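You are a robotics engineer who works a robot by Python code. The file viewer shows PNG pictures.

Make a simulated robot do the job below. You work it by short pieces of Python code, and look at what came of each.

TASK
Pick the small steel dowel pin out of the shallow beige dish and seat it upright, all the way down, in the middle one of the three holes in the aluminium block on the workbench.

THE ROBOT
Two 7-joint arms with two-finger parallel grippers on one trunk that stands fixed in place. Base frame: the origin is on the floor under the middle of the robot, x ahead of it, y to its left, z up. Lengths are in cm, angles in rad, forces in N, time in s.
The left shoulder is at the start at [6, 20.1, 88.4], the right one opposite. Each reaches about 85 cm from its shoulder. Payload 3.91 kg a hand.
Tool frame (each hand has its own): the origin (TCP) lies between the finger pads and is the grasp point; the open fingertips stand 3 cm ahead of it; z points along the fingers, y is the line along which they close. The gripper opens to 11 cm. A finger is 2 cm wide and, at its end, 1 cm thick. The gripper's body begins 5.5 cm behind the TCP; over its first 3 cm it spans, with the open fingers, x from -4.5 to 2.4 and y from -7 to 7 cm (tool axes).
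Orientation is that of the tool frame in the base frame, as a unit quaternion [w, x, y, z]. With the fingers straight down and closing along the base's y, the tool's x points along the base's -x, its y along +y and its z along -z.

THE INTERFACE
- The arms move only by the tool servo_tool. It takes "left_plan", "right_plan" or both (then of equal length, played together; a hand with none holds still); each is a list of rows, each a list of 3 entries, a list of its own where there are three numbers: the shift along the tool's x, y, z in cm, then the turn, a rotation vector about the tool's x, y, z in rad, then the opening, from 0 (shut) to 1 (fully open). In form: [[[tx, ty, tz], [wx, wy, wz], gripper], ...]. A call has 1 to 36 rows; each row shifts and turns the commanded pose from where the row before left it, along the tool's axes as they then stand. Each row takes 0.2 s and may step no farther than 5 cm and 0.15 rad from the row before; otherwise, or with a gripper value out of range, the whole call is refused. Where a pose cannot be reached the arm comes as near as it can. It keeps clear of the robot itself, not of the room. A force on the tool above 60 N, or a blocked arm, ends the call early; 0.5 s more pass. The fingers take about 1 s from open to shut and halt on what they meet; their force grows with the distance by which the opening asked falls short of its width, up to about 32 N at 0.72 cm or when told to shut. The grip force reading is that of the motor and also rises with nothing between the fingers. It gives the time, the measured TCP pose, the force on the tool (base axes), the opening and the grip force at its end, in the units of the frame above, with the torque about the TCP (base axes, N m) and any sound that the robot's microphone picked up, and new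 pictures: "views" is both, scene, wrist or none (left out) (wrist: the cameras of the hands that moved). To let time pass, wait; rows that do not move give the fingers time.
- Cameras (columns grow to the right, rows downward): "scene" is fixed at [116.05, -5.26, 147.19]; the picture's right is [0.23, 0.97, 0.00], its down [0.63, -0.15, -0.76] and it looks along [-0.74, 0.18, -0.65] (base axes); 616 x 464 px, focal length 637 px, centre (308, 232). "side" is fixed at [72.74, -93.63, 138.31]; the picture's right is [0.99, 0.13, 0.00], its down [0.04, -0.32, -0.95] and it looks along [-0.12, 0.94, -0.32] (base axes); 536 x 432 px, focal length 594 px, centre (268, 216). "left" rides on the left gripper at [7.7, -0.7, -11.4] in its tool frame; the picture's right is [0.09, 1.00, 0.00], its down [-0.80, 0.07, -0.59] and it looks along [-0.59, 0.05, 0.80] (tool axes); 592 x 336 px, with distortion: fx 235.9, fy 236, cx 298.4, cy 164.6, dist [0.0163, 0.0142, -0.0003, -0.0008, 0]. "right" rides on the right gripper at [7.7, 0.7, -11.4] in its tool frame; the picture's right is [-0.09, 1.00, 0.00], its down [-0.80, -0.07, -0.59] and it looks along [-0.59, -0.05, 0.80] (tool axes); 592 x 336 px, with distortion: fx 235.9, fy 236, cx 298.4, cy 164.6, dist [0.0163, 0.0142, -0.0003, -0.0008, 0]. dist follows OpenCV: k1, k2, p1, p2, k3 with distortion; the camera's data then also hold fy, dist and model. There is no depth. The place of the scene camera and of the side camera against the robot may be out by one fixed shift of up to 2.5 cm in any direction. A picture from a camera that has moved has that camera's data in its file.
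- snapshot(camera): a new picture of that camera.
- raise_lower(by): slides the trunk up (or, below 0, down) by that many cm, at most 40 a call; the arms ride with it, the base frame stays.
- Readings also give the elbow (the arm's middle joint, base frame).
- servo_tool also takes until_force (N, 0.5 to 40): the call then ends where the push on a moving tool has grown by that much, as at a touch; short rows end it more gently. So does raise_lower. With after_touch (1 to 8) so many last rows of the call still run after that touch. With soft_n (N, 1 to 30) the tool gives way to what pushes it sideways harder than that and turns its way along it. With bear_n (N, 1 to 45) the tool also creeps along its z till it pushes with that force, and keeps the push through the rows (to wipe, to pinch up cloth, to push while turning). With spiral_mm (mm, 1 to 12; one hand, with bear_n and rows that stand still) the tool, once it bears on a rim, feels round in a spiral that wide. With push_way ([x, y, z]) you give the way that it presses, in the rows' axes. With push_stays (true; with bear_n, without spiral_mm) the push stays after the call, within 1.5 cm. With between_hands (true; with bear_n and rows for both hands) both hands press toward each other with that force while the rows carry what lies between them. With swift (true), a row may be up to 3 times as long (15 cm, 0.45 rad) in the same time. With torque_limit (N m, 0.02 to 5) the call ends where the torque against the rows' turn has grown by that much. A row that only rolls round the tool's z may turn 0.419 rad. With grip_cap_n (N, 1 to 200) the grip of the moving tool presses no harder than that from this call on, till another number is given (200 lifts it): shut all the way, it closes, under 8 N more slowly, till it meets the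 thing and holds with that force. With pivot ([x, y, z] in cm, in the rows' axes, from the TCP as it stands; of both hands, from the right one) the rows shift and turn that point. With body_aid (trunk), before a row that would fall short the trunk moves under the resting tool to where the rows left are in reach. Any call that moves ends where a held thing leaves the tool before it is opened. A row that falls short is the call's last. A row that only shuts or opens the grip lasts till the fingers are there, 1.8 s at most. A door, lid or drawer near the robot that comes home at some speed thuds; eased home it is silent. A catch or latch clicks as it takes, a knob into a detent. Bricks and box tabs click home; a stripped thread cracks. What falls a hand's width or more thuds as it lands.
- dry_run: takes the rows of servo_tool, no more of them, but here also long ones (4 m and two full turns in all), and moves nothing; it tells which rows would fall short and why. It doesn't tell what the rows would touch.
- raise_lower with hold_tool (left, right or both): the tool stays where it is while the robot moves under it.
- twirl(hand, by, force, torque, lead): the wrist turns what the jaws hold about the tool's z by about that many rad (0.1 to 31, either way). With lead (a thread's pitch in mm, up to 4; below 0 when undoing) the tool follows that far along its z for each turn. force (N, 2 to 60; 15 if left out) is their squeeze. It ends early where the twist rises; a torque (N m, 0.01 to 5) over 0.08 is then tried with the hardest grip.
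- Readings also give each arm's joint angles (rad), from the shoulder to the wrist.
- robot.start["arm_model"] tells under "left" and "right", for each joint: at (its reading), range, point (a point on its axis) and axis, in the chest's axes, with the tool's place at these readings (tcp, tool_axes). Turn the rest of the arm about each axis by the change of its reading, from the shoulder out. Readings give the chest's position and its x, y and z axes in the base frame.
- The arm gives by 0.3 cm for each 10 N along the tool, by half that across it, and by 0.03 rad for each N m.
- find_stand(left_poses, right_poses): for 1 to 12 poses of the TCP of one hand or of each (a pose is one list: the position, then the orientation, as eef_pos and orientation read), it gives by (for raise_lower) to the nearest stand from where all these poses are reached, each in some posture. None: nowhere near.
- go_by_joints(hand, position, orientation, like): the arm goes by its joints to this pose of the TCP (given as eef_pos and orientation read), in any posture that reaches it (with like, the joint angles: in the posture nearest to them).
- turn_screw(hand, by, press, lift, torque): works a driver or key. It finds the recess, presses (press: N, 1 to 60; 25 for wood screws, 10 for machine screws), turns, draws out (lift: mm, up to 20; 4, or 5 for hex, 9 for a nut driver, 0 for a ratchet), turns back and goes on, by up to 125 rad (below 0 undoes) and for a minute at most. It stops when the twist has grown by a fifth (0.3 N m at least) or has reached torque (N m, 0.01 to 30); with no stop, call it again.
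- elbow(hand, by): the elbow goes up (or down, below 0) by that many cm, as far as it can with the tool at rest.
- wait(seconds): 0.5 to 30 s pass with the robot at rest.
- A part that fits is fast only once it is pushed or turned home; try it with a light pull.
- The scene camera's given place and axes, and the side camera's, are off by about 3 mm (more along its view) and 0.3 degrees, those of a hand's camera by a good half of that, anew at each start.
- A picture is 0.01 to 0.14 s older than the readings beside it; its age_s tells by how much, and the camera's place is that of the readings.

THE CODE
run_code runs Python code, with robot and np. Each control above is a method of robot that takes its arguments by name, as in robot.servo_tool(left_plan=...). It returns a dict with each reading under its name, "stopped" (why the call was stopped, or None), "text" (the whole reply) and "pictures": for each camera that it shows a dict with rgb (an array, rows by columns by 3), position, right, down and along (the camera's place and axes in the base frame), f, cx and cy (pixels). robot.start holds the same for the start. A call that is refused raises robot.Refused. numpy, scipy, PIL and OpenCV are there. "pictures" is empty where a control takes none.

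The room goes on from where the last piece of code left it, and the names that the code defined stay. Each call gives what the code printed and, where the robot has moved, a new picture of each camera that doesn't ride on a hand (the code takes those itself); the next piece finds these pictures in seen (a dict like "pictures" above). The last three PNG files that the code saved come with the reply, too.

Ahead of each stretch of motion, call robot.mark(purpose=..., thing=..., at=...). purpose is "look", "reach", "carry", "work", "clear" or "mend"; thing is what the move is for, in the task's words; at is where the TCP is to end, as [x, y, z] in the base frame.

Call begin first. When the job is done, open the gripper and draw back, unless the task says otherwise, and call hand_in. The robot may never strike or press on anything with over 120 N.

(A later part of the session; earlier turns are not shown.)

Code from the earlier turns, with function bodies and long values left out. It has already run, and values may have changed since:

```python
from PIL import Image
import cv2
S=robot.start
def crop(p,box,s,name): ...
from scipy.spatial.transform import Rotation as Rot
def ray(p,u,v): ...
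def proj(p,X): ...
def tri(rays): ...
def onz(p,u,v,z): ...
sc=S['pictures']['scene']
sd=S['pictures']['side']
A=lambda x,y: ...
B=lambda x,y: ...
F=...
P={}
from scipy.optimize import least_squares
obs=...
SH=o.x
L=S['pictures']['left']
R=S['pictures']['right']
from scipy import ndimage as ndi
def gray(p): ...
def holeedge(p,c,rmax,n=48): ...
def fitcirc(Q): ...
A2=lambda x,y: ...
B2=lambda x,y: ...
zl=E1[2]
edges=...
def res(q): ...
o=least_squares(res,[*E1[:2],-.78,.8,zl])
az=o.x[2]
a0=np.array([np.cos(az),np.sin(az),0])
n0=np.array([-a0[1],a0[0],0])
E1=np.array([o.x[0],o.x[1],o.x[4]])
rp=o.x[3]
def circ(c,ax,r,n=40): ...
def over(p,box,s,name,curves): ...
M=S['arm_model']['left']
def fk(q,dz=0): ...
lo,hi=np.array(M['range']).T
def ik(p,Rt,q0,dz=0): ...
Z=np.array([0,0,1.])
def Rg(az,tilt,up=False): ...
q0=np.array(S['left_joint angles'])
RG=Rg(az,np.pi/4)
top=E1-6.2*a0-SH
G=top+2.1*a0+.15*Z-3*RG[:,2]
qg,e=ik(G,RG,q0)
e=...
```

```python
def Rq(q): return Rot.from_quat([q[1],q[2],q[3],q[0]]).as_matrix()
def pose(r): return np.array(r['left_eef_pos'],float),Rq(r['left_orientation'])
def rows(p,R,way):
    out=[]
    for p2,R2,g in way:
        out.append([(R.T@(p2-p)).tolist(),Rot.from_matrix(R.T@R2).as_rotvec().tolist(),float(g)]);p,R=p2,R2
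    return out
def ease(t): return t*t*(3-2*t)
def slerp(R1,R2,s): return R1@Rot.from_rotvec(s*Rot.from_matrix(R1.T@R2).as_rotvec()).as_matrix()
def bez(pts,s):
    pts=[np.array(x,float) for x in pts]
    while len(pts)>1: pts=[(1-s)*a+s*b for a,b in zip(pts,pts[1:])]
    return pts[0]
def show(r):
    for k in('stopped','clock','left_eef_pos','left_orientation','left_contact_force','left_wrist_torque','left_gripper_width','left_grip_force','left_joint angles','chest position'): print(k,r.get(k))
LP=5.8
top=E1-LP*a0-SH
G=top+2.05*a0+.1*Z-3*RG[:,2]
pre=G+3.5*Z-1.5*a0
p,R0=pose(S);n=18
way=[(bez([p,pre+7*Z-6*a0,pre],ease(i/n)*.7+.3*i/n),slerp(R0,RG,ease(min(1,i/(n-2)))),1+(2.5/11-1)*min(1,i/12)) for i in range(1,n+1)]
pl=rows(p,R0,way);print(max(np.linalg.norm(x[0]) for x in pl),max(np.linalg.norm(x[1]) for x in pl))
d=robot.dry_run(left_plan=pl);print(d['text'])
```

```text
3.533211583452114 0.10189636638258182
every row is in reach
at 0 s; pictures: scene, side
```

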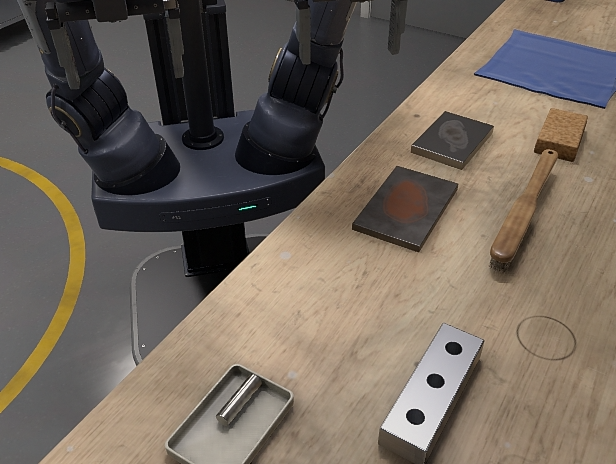

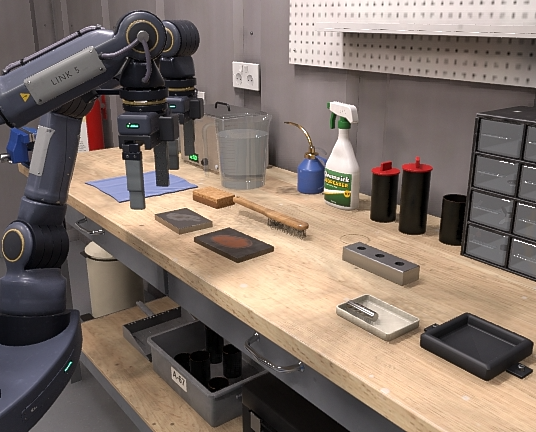

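```python
robot.mark(purpose='reach',thing='steel dowel pin',at=pre.tolist())
r1=robot.servo_tool(left_plan=pl,views='wrist');show(r1);print(pre,Rot.from_matrix(RG.T@pose(r1)[1]).as_rotvec())
L1=r1['pictures']['left']
sc1=robot.snapshot(camera='scene')['pictures']['scene'];sd1=robot.snapshot(camera='side')['pictures']['side']
def line(a,b,n=15): return np.linspace(a,b,n)
def fingers(r,sh=0):
    p,R=pose(r);w=r['left_gripper_width']/2;C=[]
    for s in(-1,1):
        c=[np.array([x,s*y,3.]) for x,y in[(-1,w),(1,w),(1,w+1),(-1,w+1)]]
        for i in range(4):
            C.append(line(c[i],c[(i+1)%4],9));C.append(line(c[i],c[i]-[0,0,2.5],9))
    return [p+sh+x@R.T for x in C]
over(L1,(230,90,370,210),8,'a.png',[circ(E1-SH,a0,rp),circ(top,a0,rp)]+fingers(r1))
over(sc1,(205,290,315,440),7,'b.png',fingers(r1,SH))
over(sd1,(305,245,400,335),11,'c.png',fingers(r1,SH))
```

```text
stopped None
clock 4.7
left_eef_pos [73.01, 0.23, 95.13]
left_orientation [0.355, 0.35, 0.855, -0.143]
left_contact_force [-0.4, 1.0, 0.3]
left_wrist_torque [-0.01, -0.02, 0.0]
left_gripper_width 2.47
left_grip_force 0.1
left_joint angles [-0.175, 0.977, 0.337, 0.691, -0.258, 0.915, -0.499]
chest position [0.29, 0.08, 88.44]
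[72.995  0.278 94.94 ] [-0.003 -0.     0.002]
at 5 s; pictures: scene, side, a.png, b.png, c.png
```

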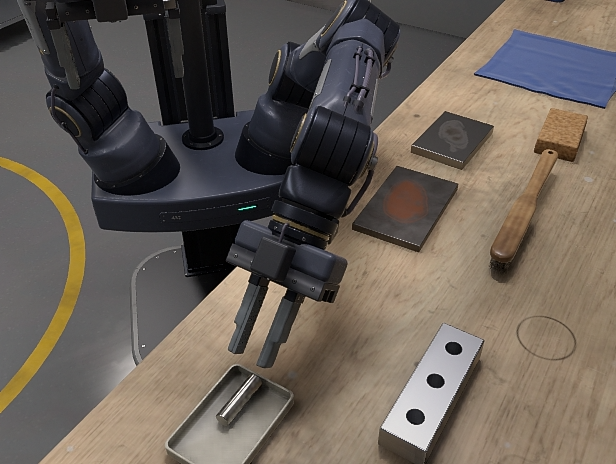

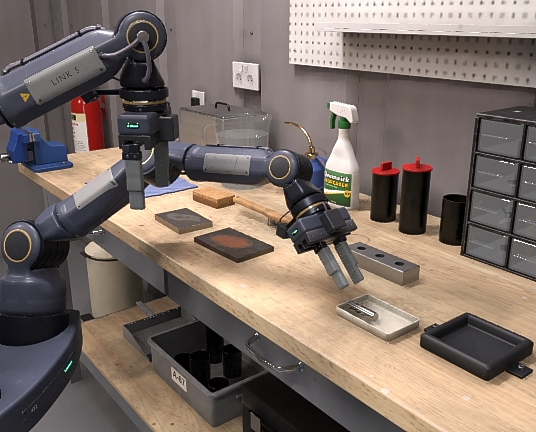

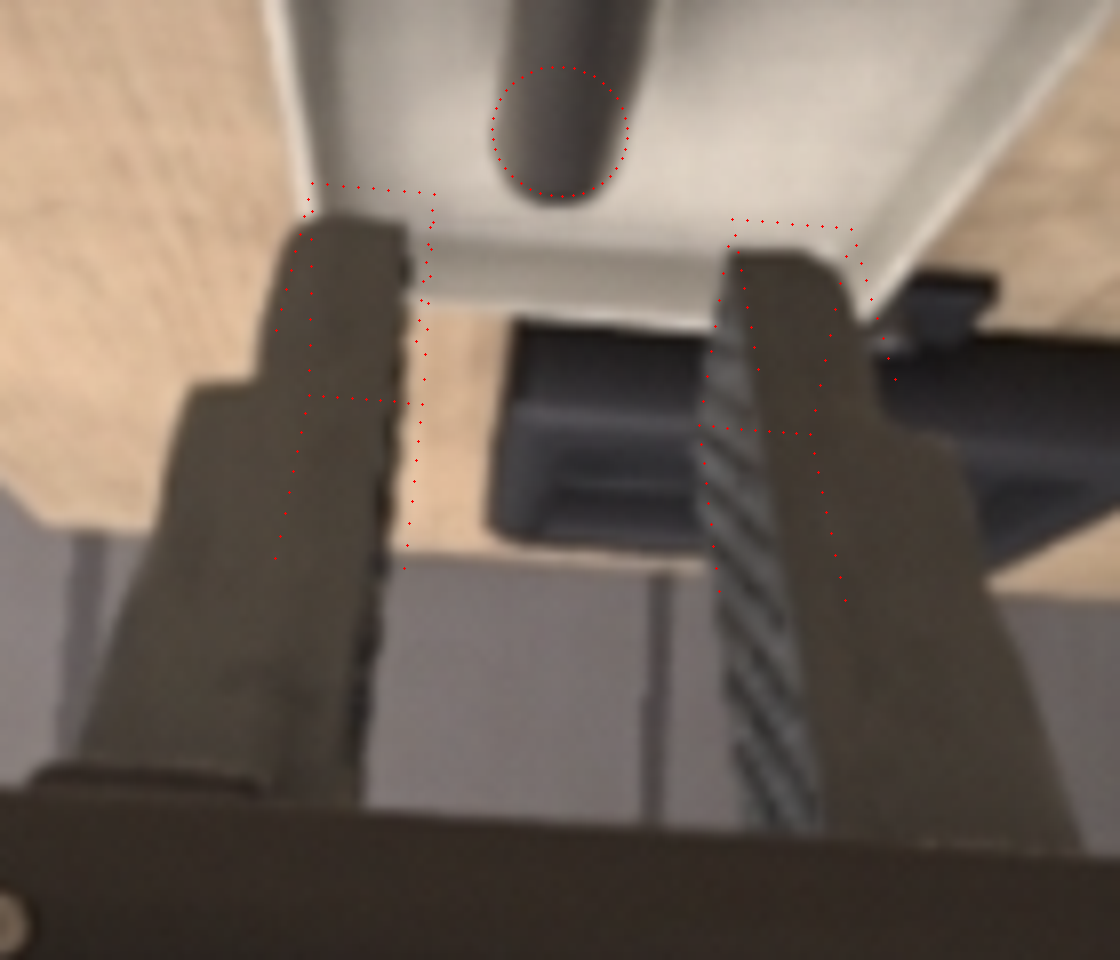

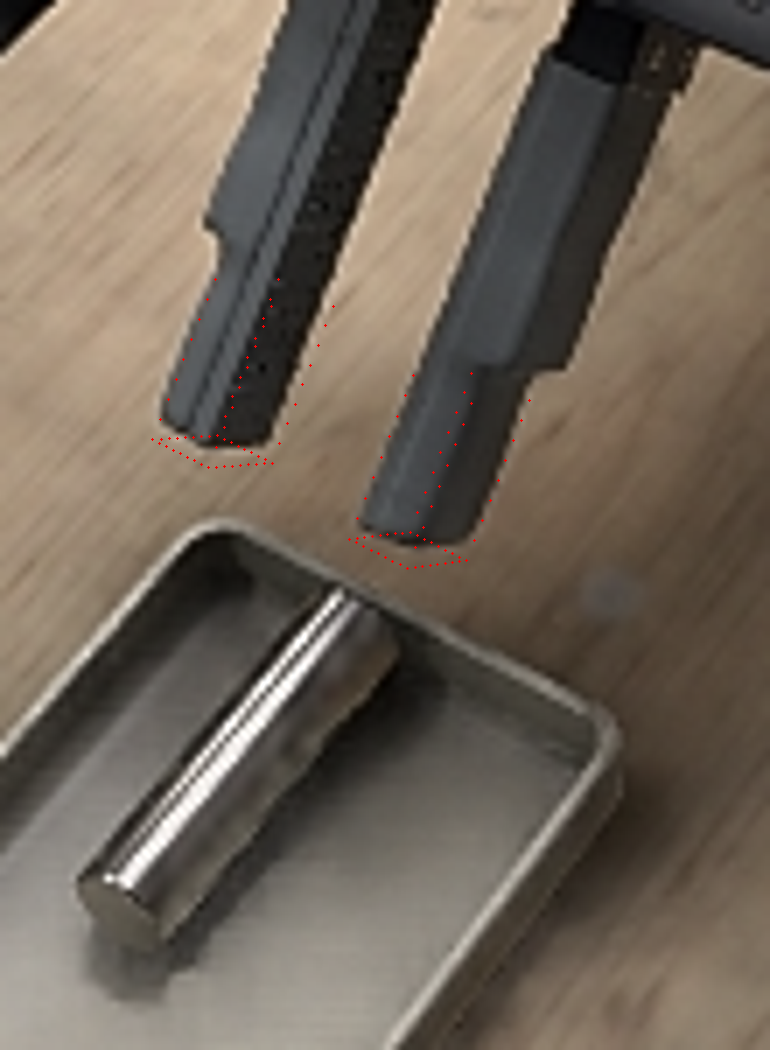

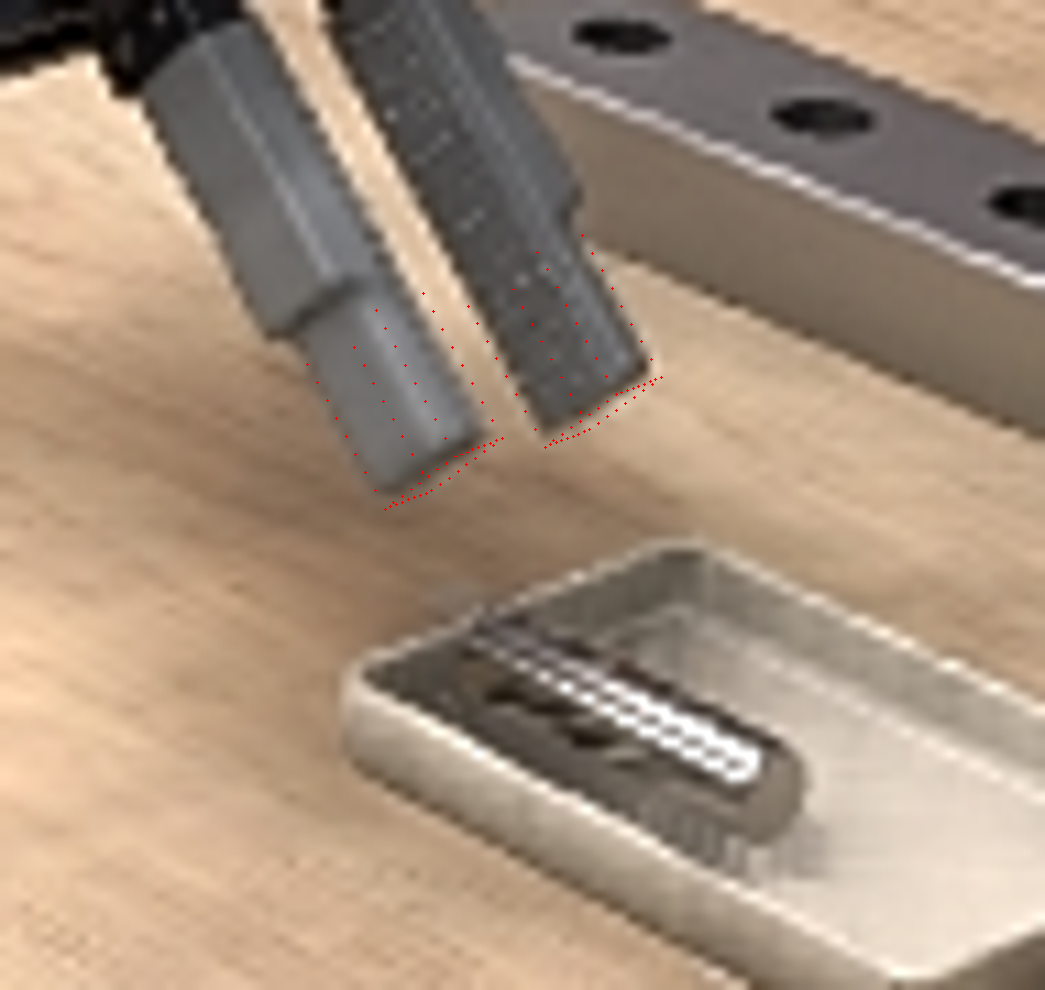

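```python
p1,R1=pose(r1)
C1=lambda x,y:(205+x/7-.5,290+y/7-.5);C2=lambda x,y:(305+x/11-.5,245+y/11-.5);C3=lambda x,y:(230+x/8-.5,90+y/8-.5)
ob=[(sc1,C1(210,427),(-1,-1,0)),(sc1,C1(267,444),(1,-1,0)),(sc1,C1(357,523),(-1,1,0)),(sc1,C1(468,541),(1,1,.85)),
(sd1,C2(548,436),(1,1,0)),(sd1,C2(651,366),(-1,1,.85)),(sd1,C2(383,498),(1,-1,.85)),(sd1,C2(485,433),(-1,-1,0))]
def res(q):
    r=[]
    for p,uv,(x,s,t) in ob: r+=list(proj(p,p1+q[:3]+R1@[x,s*(q[3]+t),3])[0]-uv)
    return r
o=least_squares(res,[*SH,1.3]);print(o.x,o.fun);SH2=o.x[:3]
print('change along a0,n0,z',(SH2-SH)@a0,(SH2-SH)@n0,(SH2-SH)[2])
for uv in[(407,224),(730,250)]:
    oo,d=ray(L1,*C3(*uv));oo=R1.T@(oo-p1);d=R1.T@d;print(oo+d*(3-oo[2])/d[2])
top=E1-LP*a0-SH2
over(L1,(220,20,390,150),7,'a.png',[circ(E1-SH2,a0,rp),circ(top,a0,rp)])
crop(L1,(0,0,592,336),2,'b.png')
```

```text
[ 0.316 -0.384  2.183  1.364] [-0.824  2.435  0.146 -0.583  0.391 -0.105  0.091 -0.137 -0.812 -0.547
 -0.235 -0.288 -0.813 -0.417 -0.09  -0.683]
change along a0,n0,z -0.1970592147348115 -0.07236729487573827 0.20279659160218588
[ 0.713 -1.45   3.   ]
[0.722 1.255 3.   ]
at 5 s; pictures: a.png, b.png
```

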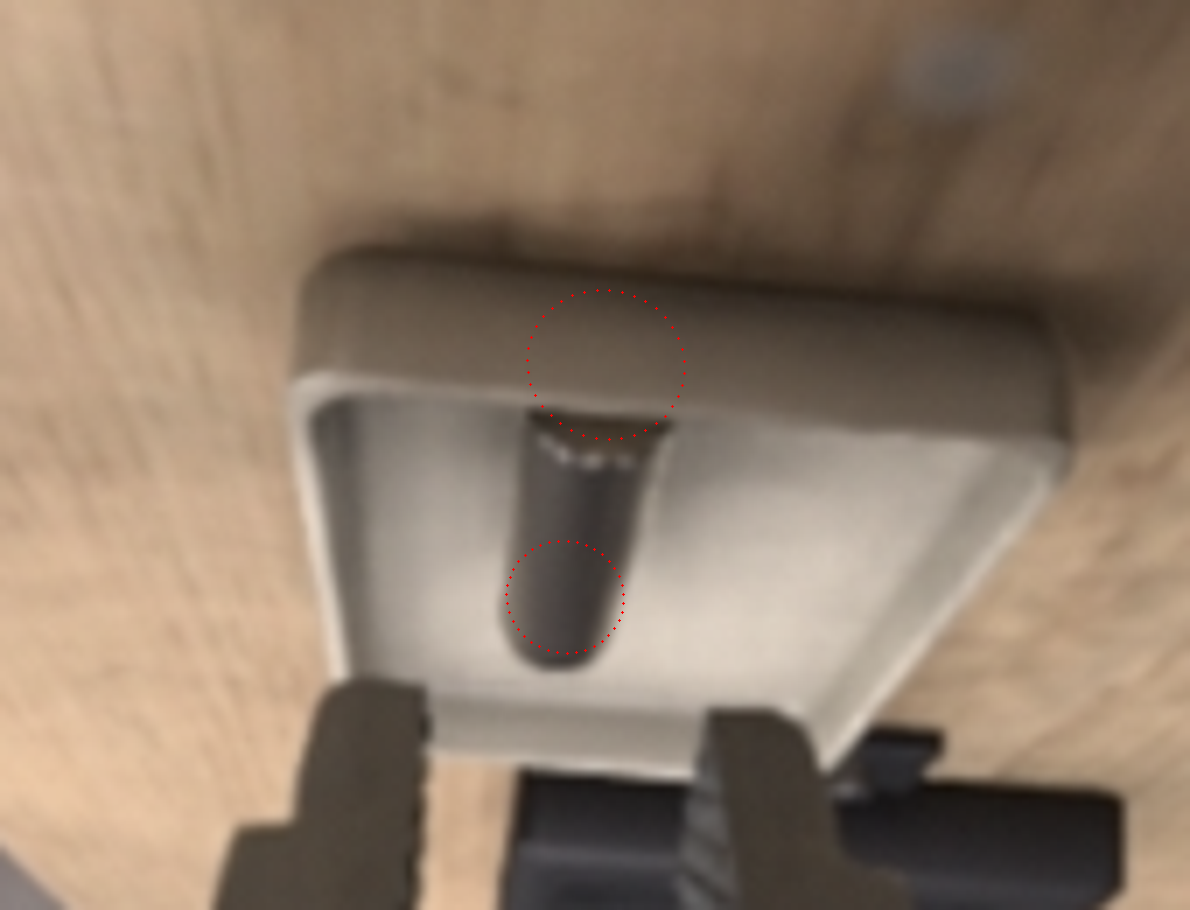

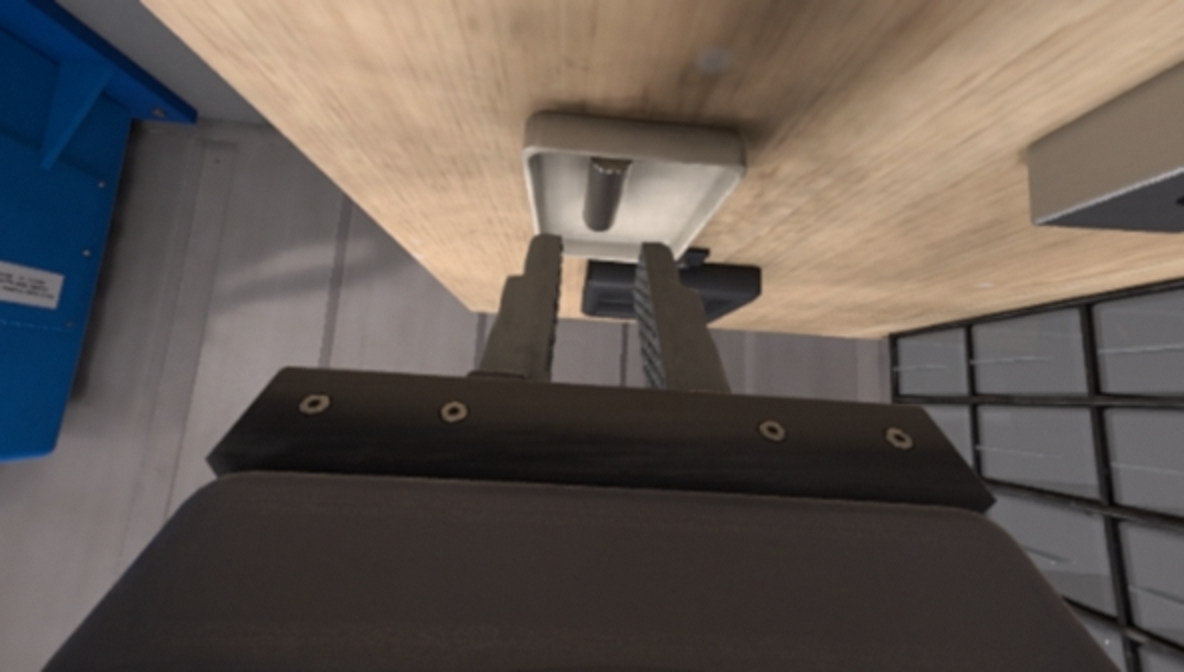

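```python
G=top+1.92*a0+.07*Z-3*RG[:,2]+.03*n0
n=9
way=[(bez([p1,G+1.5*Z,G],ease(i/n)*.6+.4*i/n),slerp(R1,RG,i/n),2.5/11) for i in range(1,n+1)]
robot.mark(purpose='reach',thing='steel dowel pin',at=G.tolist())
r2=robot.servo_tool(left_plan=rows(p1,R1,way),until_force=4,views='wrist');show(r2);print(G,Rot.from_matrix(RG.T@pose(r2)[1]).as_rotvec())
L2=r2['pictures']['left']
def snaps(): return robot.snapshot(camera='scene')['pictures']['scene'],robot.snapshot(camera='side')['pictures']['side']
sc2,sd2=snaps()
over(L2,(230,80,370,200),7,'a.png',[circ(E1-SH2,a0,rp),circ(top,a0,rp)])
over(sc2,(200,330,310,440),8,'b.png',fingers(r2,SH2))
over(sd2,(315,265,400,335),11,'c.png',fingers(r2,SH2))
```

```text
stopped None
clock 7.7
left_eef_pos [74.18, -0.66, 91.22]
left_orientation [0.355, 0.35, 0.855, -0.143]
left_contact_force [0.6, -0.2, 0.1]
left_wrist_torque [0.0, -0.04, -0.01]
left_gripper_width 2.47
left_grip_force 0.0
left_joint angles [-0.162, 1.044, 0.333, 0.693, -0.26, 0.848, -0.517]
chest position [0.3, 0.08, 88.44]
[74.185 -0.746 91.208] [-0.003 -0.     0.002]
at 8 s; pictures: scene, side, a.png, b.png, c.png
```

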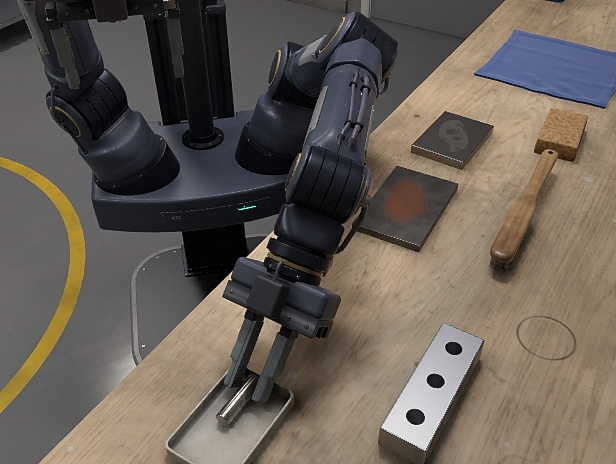

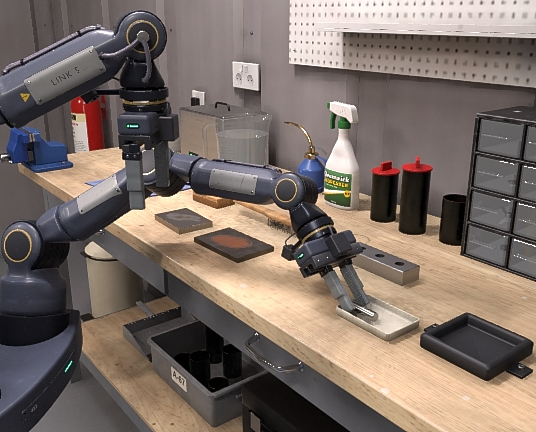

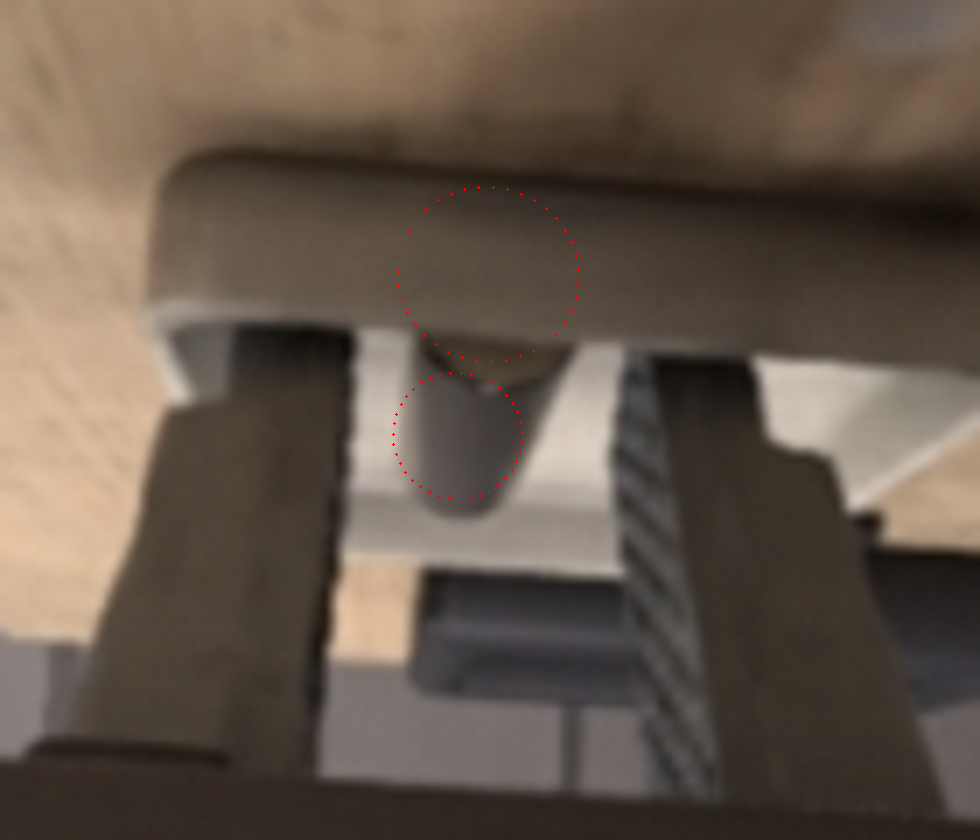

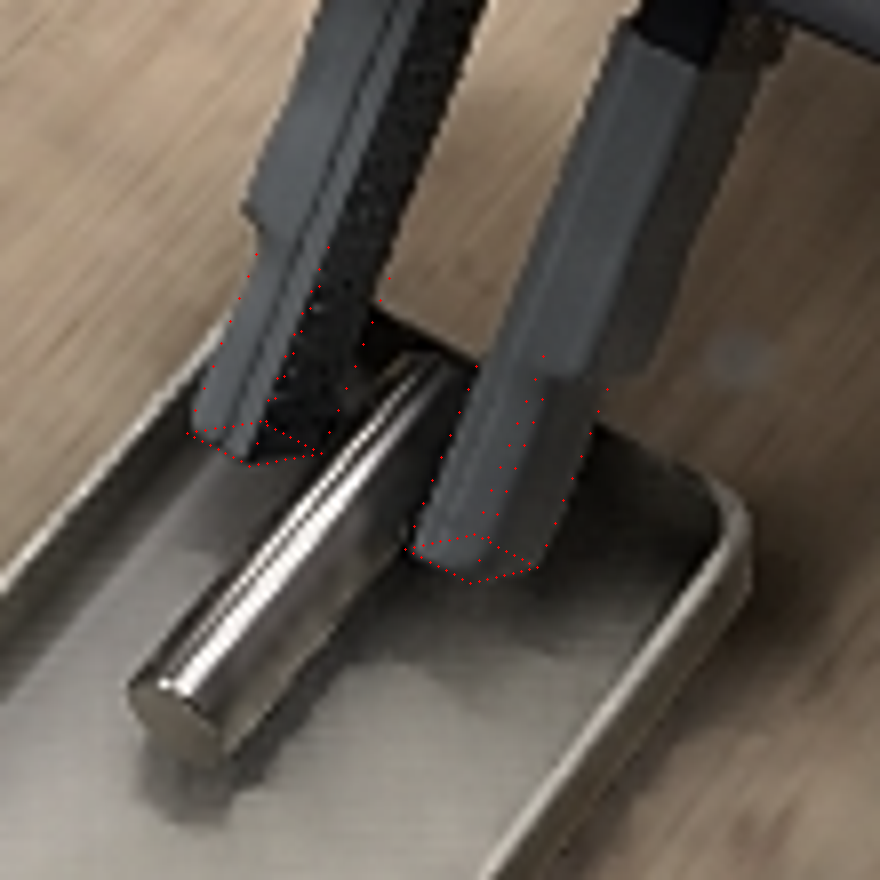

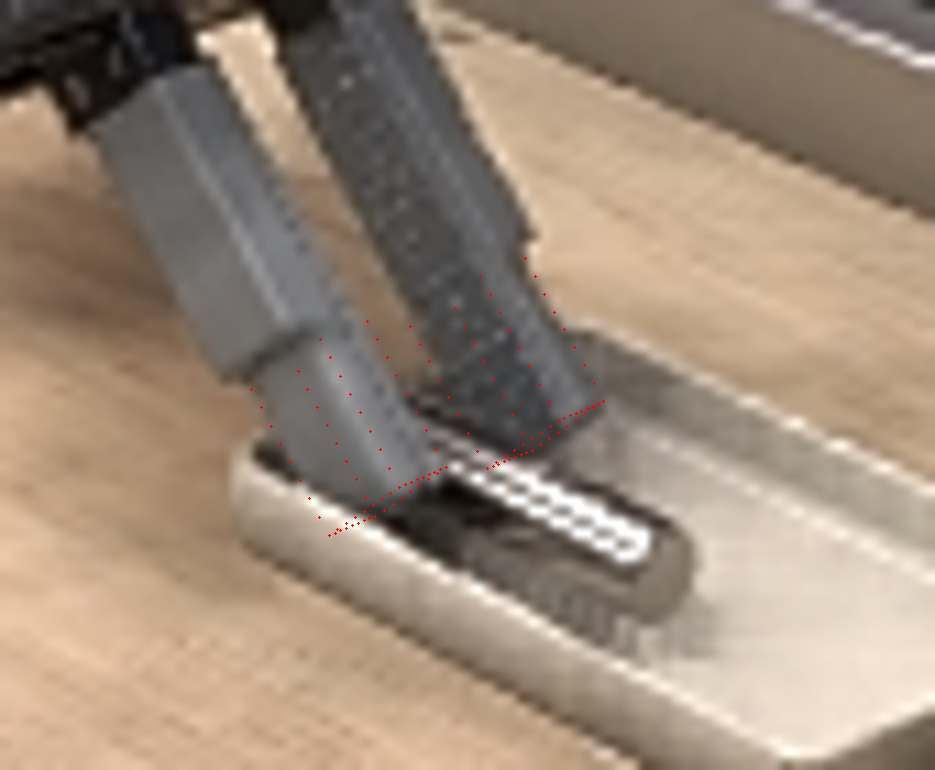

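```python
r3=robot.servo_tool(left_plan=[[[0,0,0],[0,0,0],0]],views='wrist');show(r3)
L3=r3['pictures']['left'];sc3,sd3=snaps()
over(L3,(230,80,370,200),7,'a.png',[circ(E1-SH2,a0,rp),circ(top,a0,rp)])
over(sc3,(200,330,310,440),8,'b.png',[circ(E1,a0,rp)])
p3,R3=pose(r3)
tipT=R3.T@(E1-SH2-p3);aT=R3.T@a0;print(tipT,aT);tipT[1]=0;aT[1]=0;aT/=np.linalg.norm(aT)
Hc=np.array([80.44,16.59,93.12]);H=Hc-SH2
def carry(az2,hover=1.2,n=30):
    RI=Rg(np.radians(az2),np.pi/4,True)
    I=H+hover*Z-RI@tipT
    way=[]
    for i in range(1,n+1):
        t=i/n;s=ease(np.clip((i-4)/(n-6),0,1))*.7+.3*np.clip((i-4)/(n-6),0,1)
        Rr=Rg(az+(np.radians(az2)-az)*s,np.pi/4)@Rot.from_rotvec([0,0,sgn*np.pi*s]).as_matrix()
        pp=bez([p3,p3+8*Z,p3+9*Z+[-2,3,0],I+[-2,-3,2.5],I],ease(t)*.5+.5*t)
        way.append((pp,Rr,0))
    return way,I,RI
for sgn in(1,):
  for az2 in(8,15):
    way,I,RI=carry(az2);pl=rows(p3,R3,way);print(sgn,az2,I,max(np.linalg.norm(x[0]) for x in pl),max(np.linalg.norm(x[1]) for x in pl))
    print(robot.dry_run(left_plan=pl)['text'])
q=np.array(r3['left_joint angles'])
for pp,Rr,_ in way:
    q,e=ik(pp,Rr,q);print(pp,pp+Rr@tipT,q,round(e,2))
```

```text
stopped None
clock 8.5
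left_eef_pos [74.19, -0.64, 91.23]
left_orientation [0.355, 0.35, 0.855, -0.144]
left_contact_force [-0.8, 0.1, -0.2]
left_wrist_torque [0.01, -0.03, 0.04]
left_gripper_width 1.5
left_grip_force 32.3
left_joint angles [-0.162, 1.045, 0.333, 0.691, -0.258, 0.852, -0.517]
chest position [0.29, 0.08, 88.44]
[-2.724 -0.115  5.861] [-0.707 -0.     0.708]
1 8 [77.927 16.665 98.208] 1.0894387685995446 0.1446665124405683
every row is in reach
1 15 [77.981 16.4   98.208] 1.0721222772421257 0.141310736833878
every row is in reach
[74.186 -0.634 91.802] [78.518 -4.887 89.583] [-0.166  1.055  0.333  0.662 -0.257  0.872 -0.518] 0.0
[74.173 -0.61  92.436] [78.505 -4.863 90.218] [-0.172  1.053  0.333  0.645 -0.257  0.89  -0.517] 0.0
[74.149 -0.561 93.113] [78.481 -4.814 90.894] [-0.177  1.051  0.333  0.628 -0.257  0.909 -0.515] 0.0
[74.113 -0.477 93.812] [78.445 -4.73  91.594] [-0.183  1.048  0.333  0.611 -0.257  0.928 -0.514] 0.0
[74.067 -0.348 94.517] [78.373 -4.627 92.296] [-0.189  1.039  0.331  0.607 -0.269  0.935 -0.54 ] 0.0
[74.014 -0.165 95.21 ] [78.281 -4.476 92.977] [-0.196  1.027  0.328  0.609 -0.287  0.936 -0.577] 0.0
[73.958  0.084 95.878] [78.172 -4.264 93.617] [-0.202  1.013  0.324  0.616 -0.309  0.934 -0.625] 0.0
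[73.904  0.407 96.51 ] [78.051 -3.976 94.194] [-0.208  0.998  0.319  0.627 -0.335  0.928 -0.683] 0.0
[73.858  0.811 97.096] [77.926 -3.599 94.692] [-0.213  0.981  0.314  0.64  -0.366  0.922 -0.749] 0.0
[73.829  1.302 97.629] [77.805 -3.119 95.097] [-0.219  0.965  0.308  0.655 -0.4    0.914 -0.824] 0.0
[73.821  1.883 98.106] [77.697 -2.525 95.401] [-0.223  0.949  0.301  0.67  -0.438  0.908 -0.906] 0.0
[73.843  2.554 98.523] [77.611 -1.808 95.6  ] [-0.227  0.934  0.293  0.684 -0.478  0.903 -0.994] 0.0
[73.898  3.312 98.879] [77.555 -0.961 95.694] [-0.231  0.921  0.286  0.696 -0.519  0.901 -1.089] 0.0
[73.992  4.151 99.175] [77.535  0.017 95.692] [-0.234  0.911  0.278  0.704 -0.562  0.902 -1.188] 0.0
[74.125  5.06  99.411] [77.554  1.12  95.604] [-0.236  0.903  0.27   0.709 -0.605  0.905 -1.293] 0.0
[74.299  6.026 99.589] [77.614  2.337 95.445] [-0.237  0.898  0.262  0.71  -0.646  0.912 -1.402] 0.0
[74.511  7.034 99.713] [77.712  3.652 95.231] [-0.238  0.896  0.255  0.707 -0.687  0.922 -1.514] 0.0
[74.759  8.065 99.785] [77.846  5.042 94.979] [-0.238  0.898  0.248  0.699 -0.725  0.935 -1.628] 0.0
[75.037  9.1   99.809] [78.01   6.477 94.705] [-0.237  0.902  0.242  0.686 -0.76   0.949 -1.743] 0.0
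[75.338 10.119 99.789] [78.196  7.925 94.424] [-0.236  0.91   0.236  0.669 -0.792  0.966 -1.858] 0.0
[75.655 11.104 99.728] [78.398  9.352 94.144] [-0.235  0.921  0.23   0.648 -0.821  0.984 -1.971] 0.0
[75.979 12.035 99.63 ] [78.61  10.725 93.874] [-0.233  0.933  0.225  0.624 -0.847  1.002 -2.081] 0.0
[76.302 12.896 99.501] [78.824 12.013 93.616] [-0.232  0.948  0.22   0.597 -0.869  1.02  -2.184] 0.0
[76.615 13.676 99.345] [79.036 13.189 93.372] [-0.23   0.964  0.216  0.569 -0.888  1.038 -2.28 ] 0.0
[76.912 14.364 99.168] [79.242 14.231 93.14 ] [-0.228  0.98   0.212  0.541 -0.903  1.054 -2.366] 0.0
[77.187 14.956 98.976] [79.437 15.123 92.92 ] [-0.227  0.996  0.209  0.513 -0.915  1.068 -2.441] 0.0
[77.433 15.451 98.777] [79.621 15.856 92.709] [-0.225  1.011  0.207  0.489 -0.924  1.079 -2.501] 0.0
[77.649 15.851 98.577] [79.791 16.425 92.507] [-0.222  1.023  0.206  0.469 -0.93   1.086 -2.546] 0.0
[77.832 16.164 98.385] [79.974 16.738 92.314] [-0.216  1.028  0.208  0.462 -0.928  1.083 -2.553] 0.0
[77.981 16.4   98.208] [80.124 16.974 92.137] [-0.211  1.032  0.209  0.457 -0.927  1.081 -2.558] 0.0
at 9 s; pictures: scene, side, a.png, b.png
```

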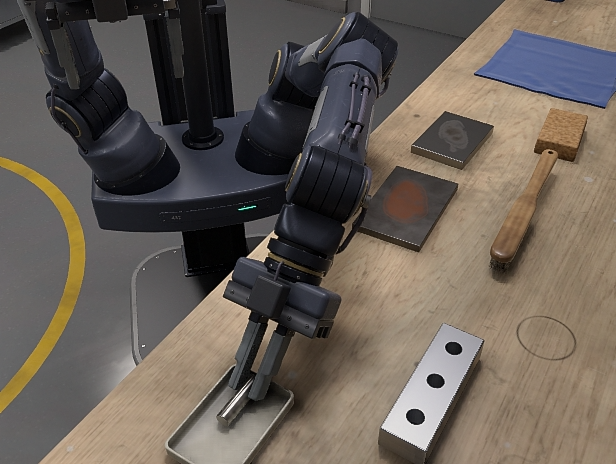

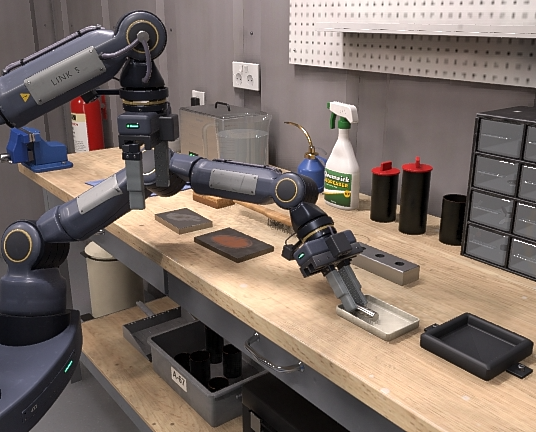

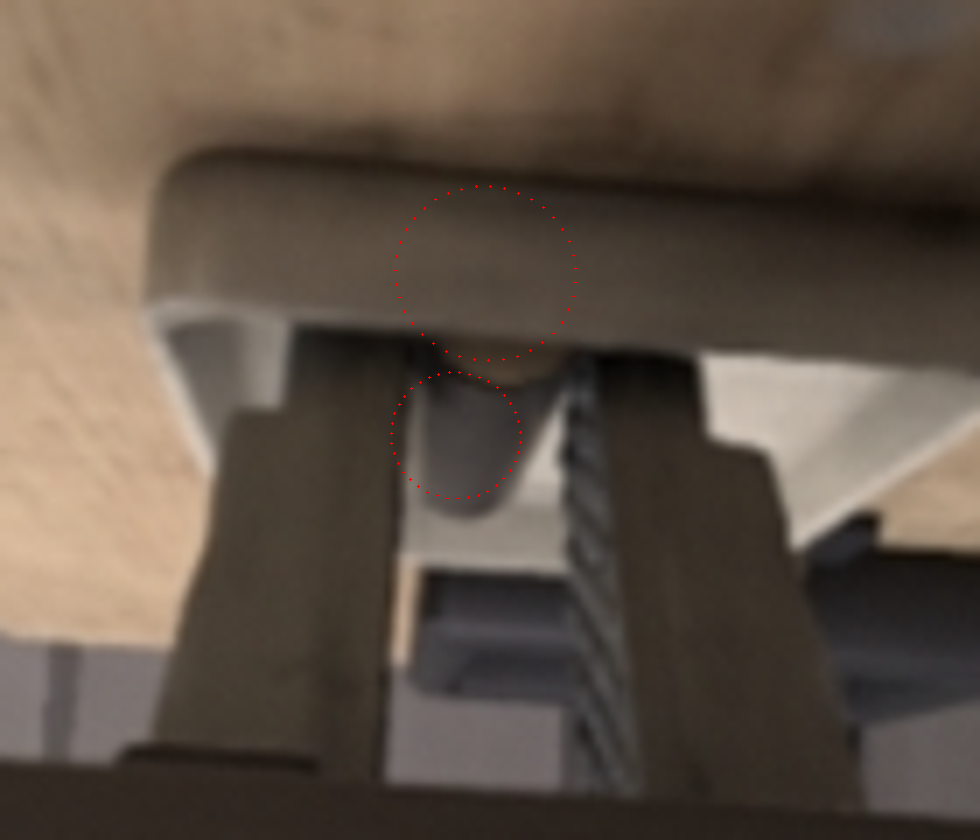

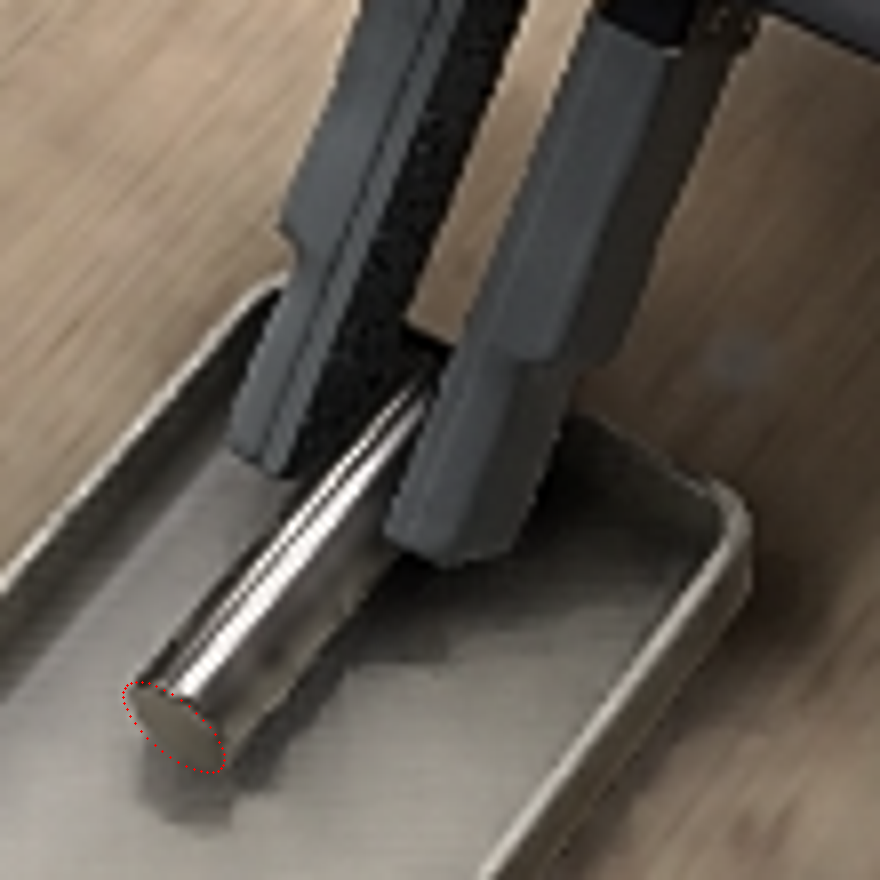

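```python
way,I,RI=carry(12,1.1);pl=rows(p3,R3,way)
robot.mark(purpose='carry',thing='steel dowel pin',at=I.tolist())
r4=robot.servo_tool(left_plan=pl,views='wrist');show(r4);p4,R4=pose(r4);print(I,Rot.from_matrix(RI.T@R4).as_rotvec())
L4=r4['pictures']['left'];sc4,sd4=snaps()
tip=p4+R4@tipT;ax=R4@aT;print(tip,H,ax)
def pinm(t,ax): return [circ(t,ax,rp),circ(t-LP*ax,ax,rp)]
over(L4,(240,90,360,200),8,'a.png',pinm(tip,ax)+[circ(H,Z,.9)])
over(sc4,(390,300,480,410),9,'b.png',pinm(tip+SH2,ax)+[circ(Hc,Z,.9)])
over(sd4,(350,200,410,275),13,'c.png',pinm(tip+SH2,ax)+[circ(Hc,Z,.9)])
```

```text
stopped None
clock 14.8
left_eef_pos [77.98, 16.45, 98.05]
left_orientation [-0.037, 0.919, 0.096, 0.38]
left_contact_force [0.6, 1.1, -1.1]
left_wrist_torque [0.03, 0.0, -0.04]
left_gripper_width 1.5
left_grip_force 32.0
left_joint angles [-0.19, 0.993, 0.227, 0.518, -0.904, 1.04, -2.599]
chest position [0.31, 0.09, 88.44]
[77.954 16.512 98.108] [-0.006 -0.002 -0.001]
[80.147 16.872 91.976] [80.124 16.974 90.937] [ 0.    -0.005 -1.   ]
at 15 s; pictures: scene, side, a.png, b.png, c.png
```

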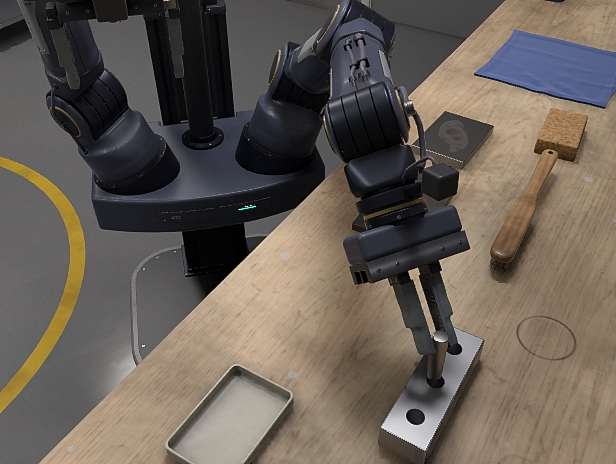

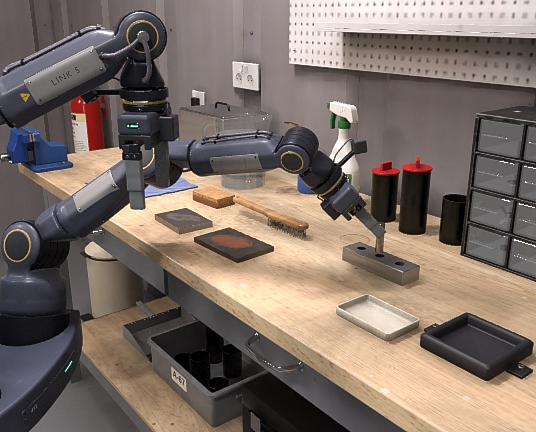

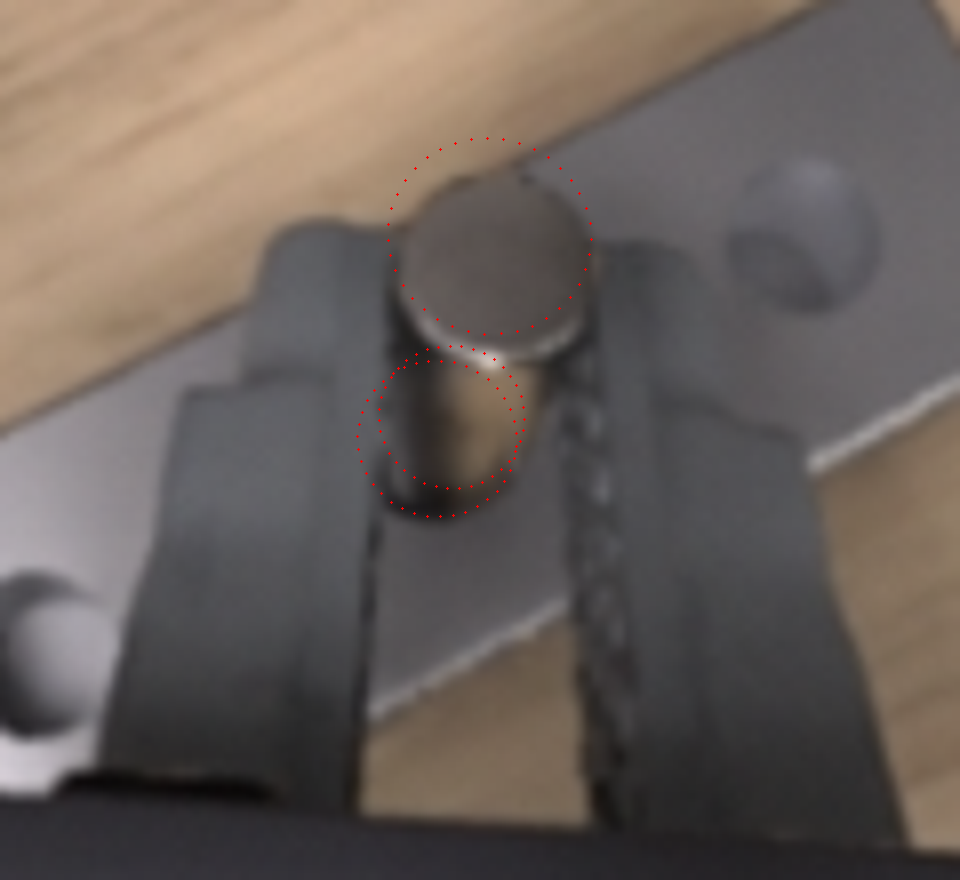

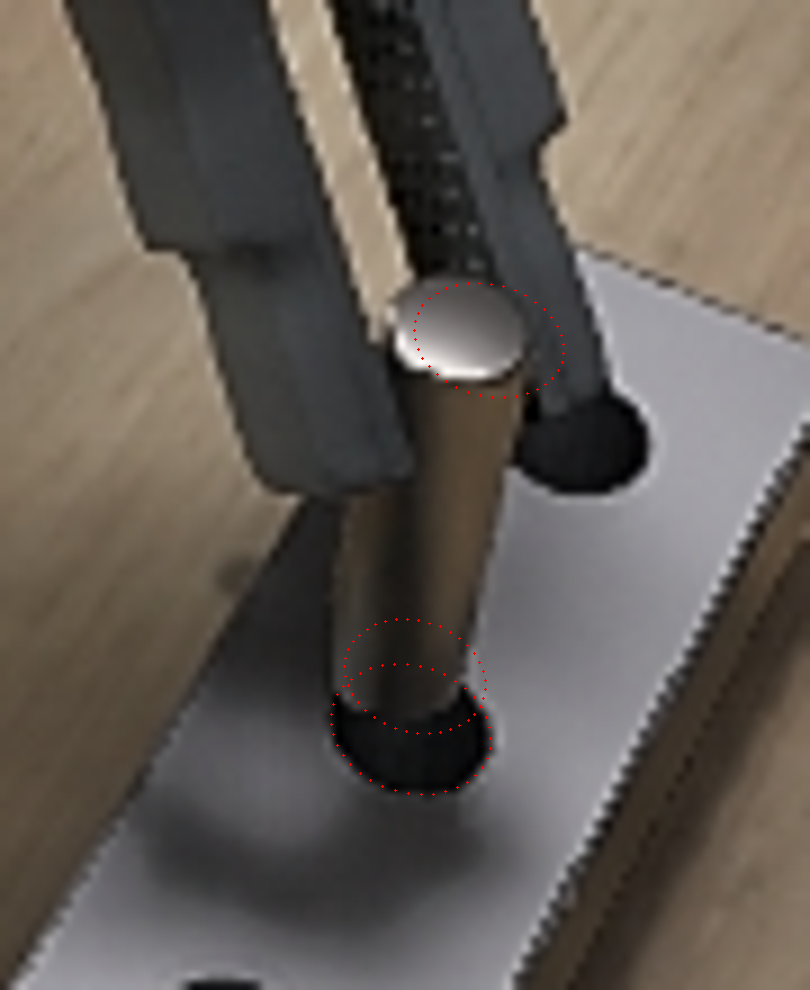

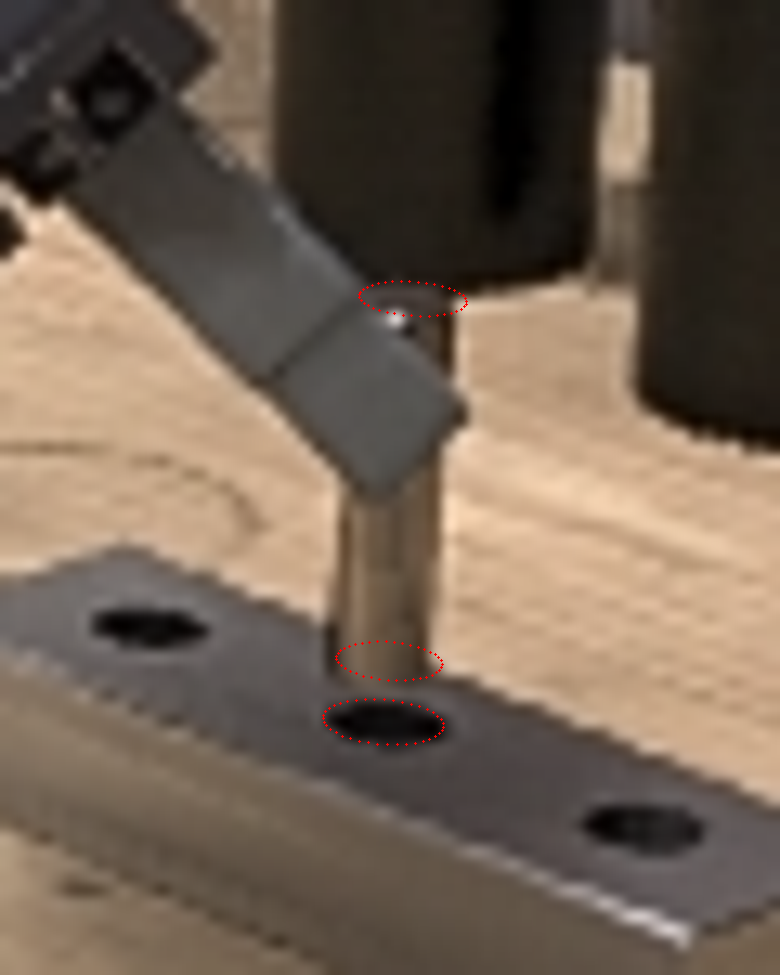

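```python
ss=[snaps() for _ in range(5)]
sc4a=dict(sc4);sd4a=dict(sd4)
sc4a['rgb']=np.mean([s[0]['rgb'] for s in ss]+[sc4['rgb']],0).astype(np.uint8);sd4a['rgb']=np.mean([s[1]['rgb'] for s in ss]+[sd4['rgb']],0).astype(np.uint8)
gam=lambda p:(255*(p['rgb']/255.)**.65).astype(np.uint8)
crop(gam(sc4a),(415,325,460,395),16,'a.png');crop(gam(sd4a),(365,215,395,262),22,'b.png');crop(gam(L4),(220,90,370,200),8,'c.png')
```

```text
at 15 s; pictures: a.png, b.png, c.png
```

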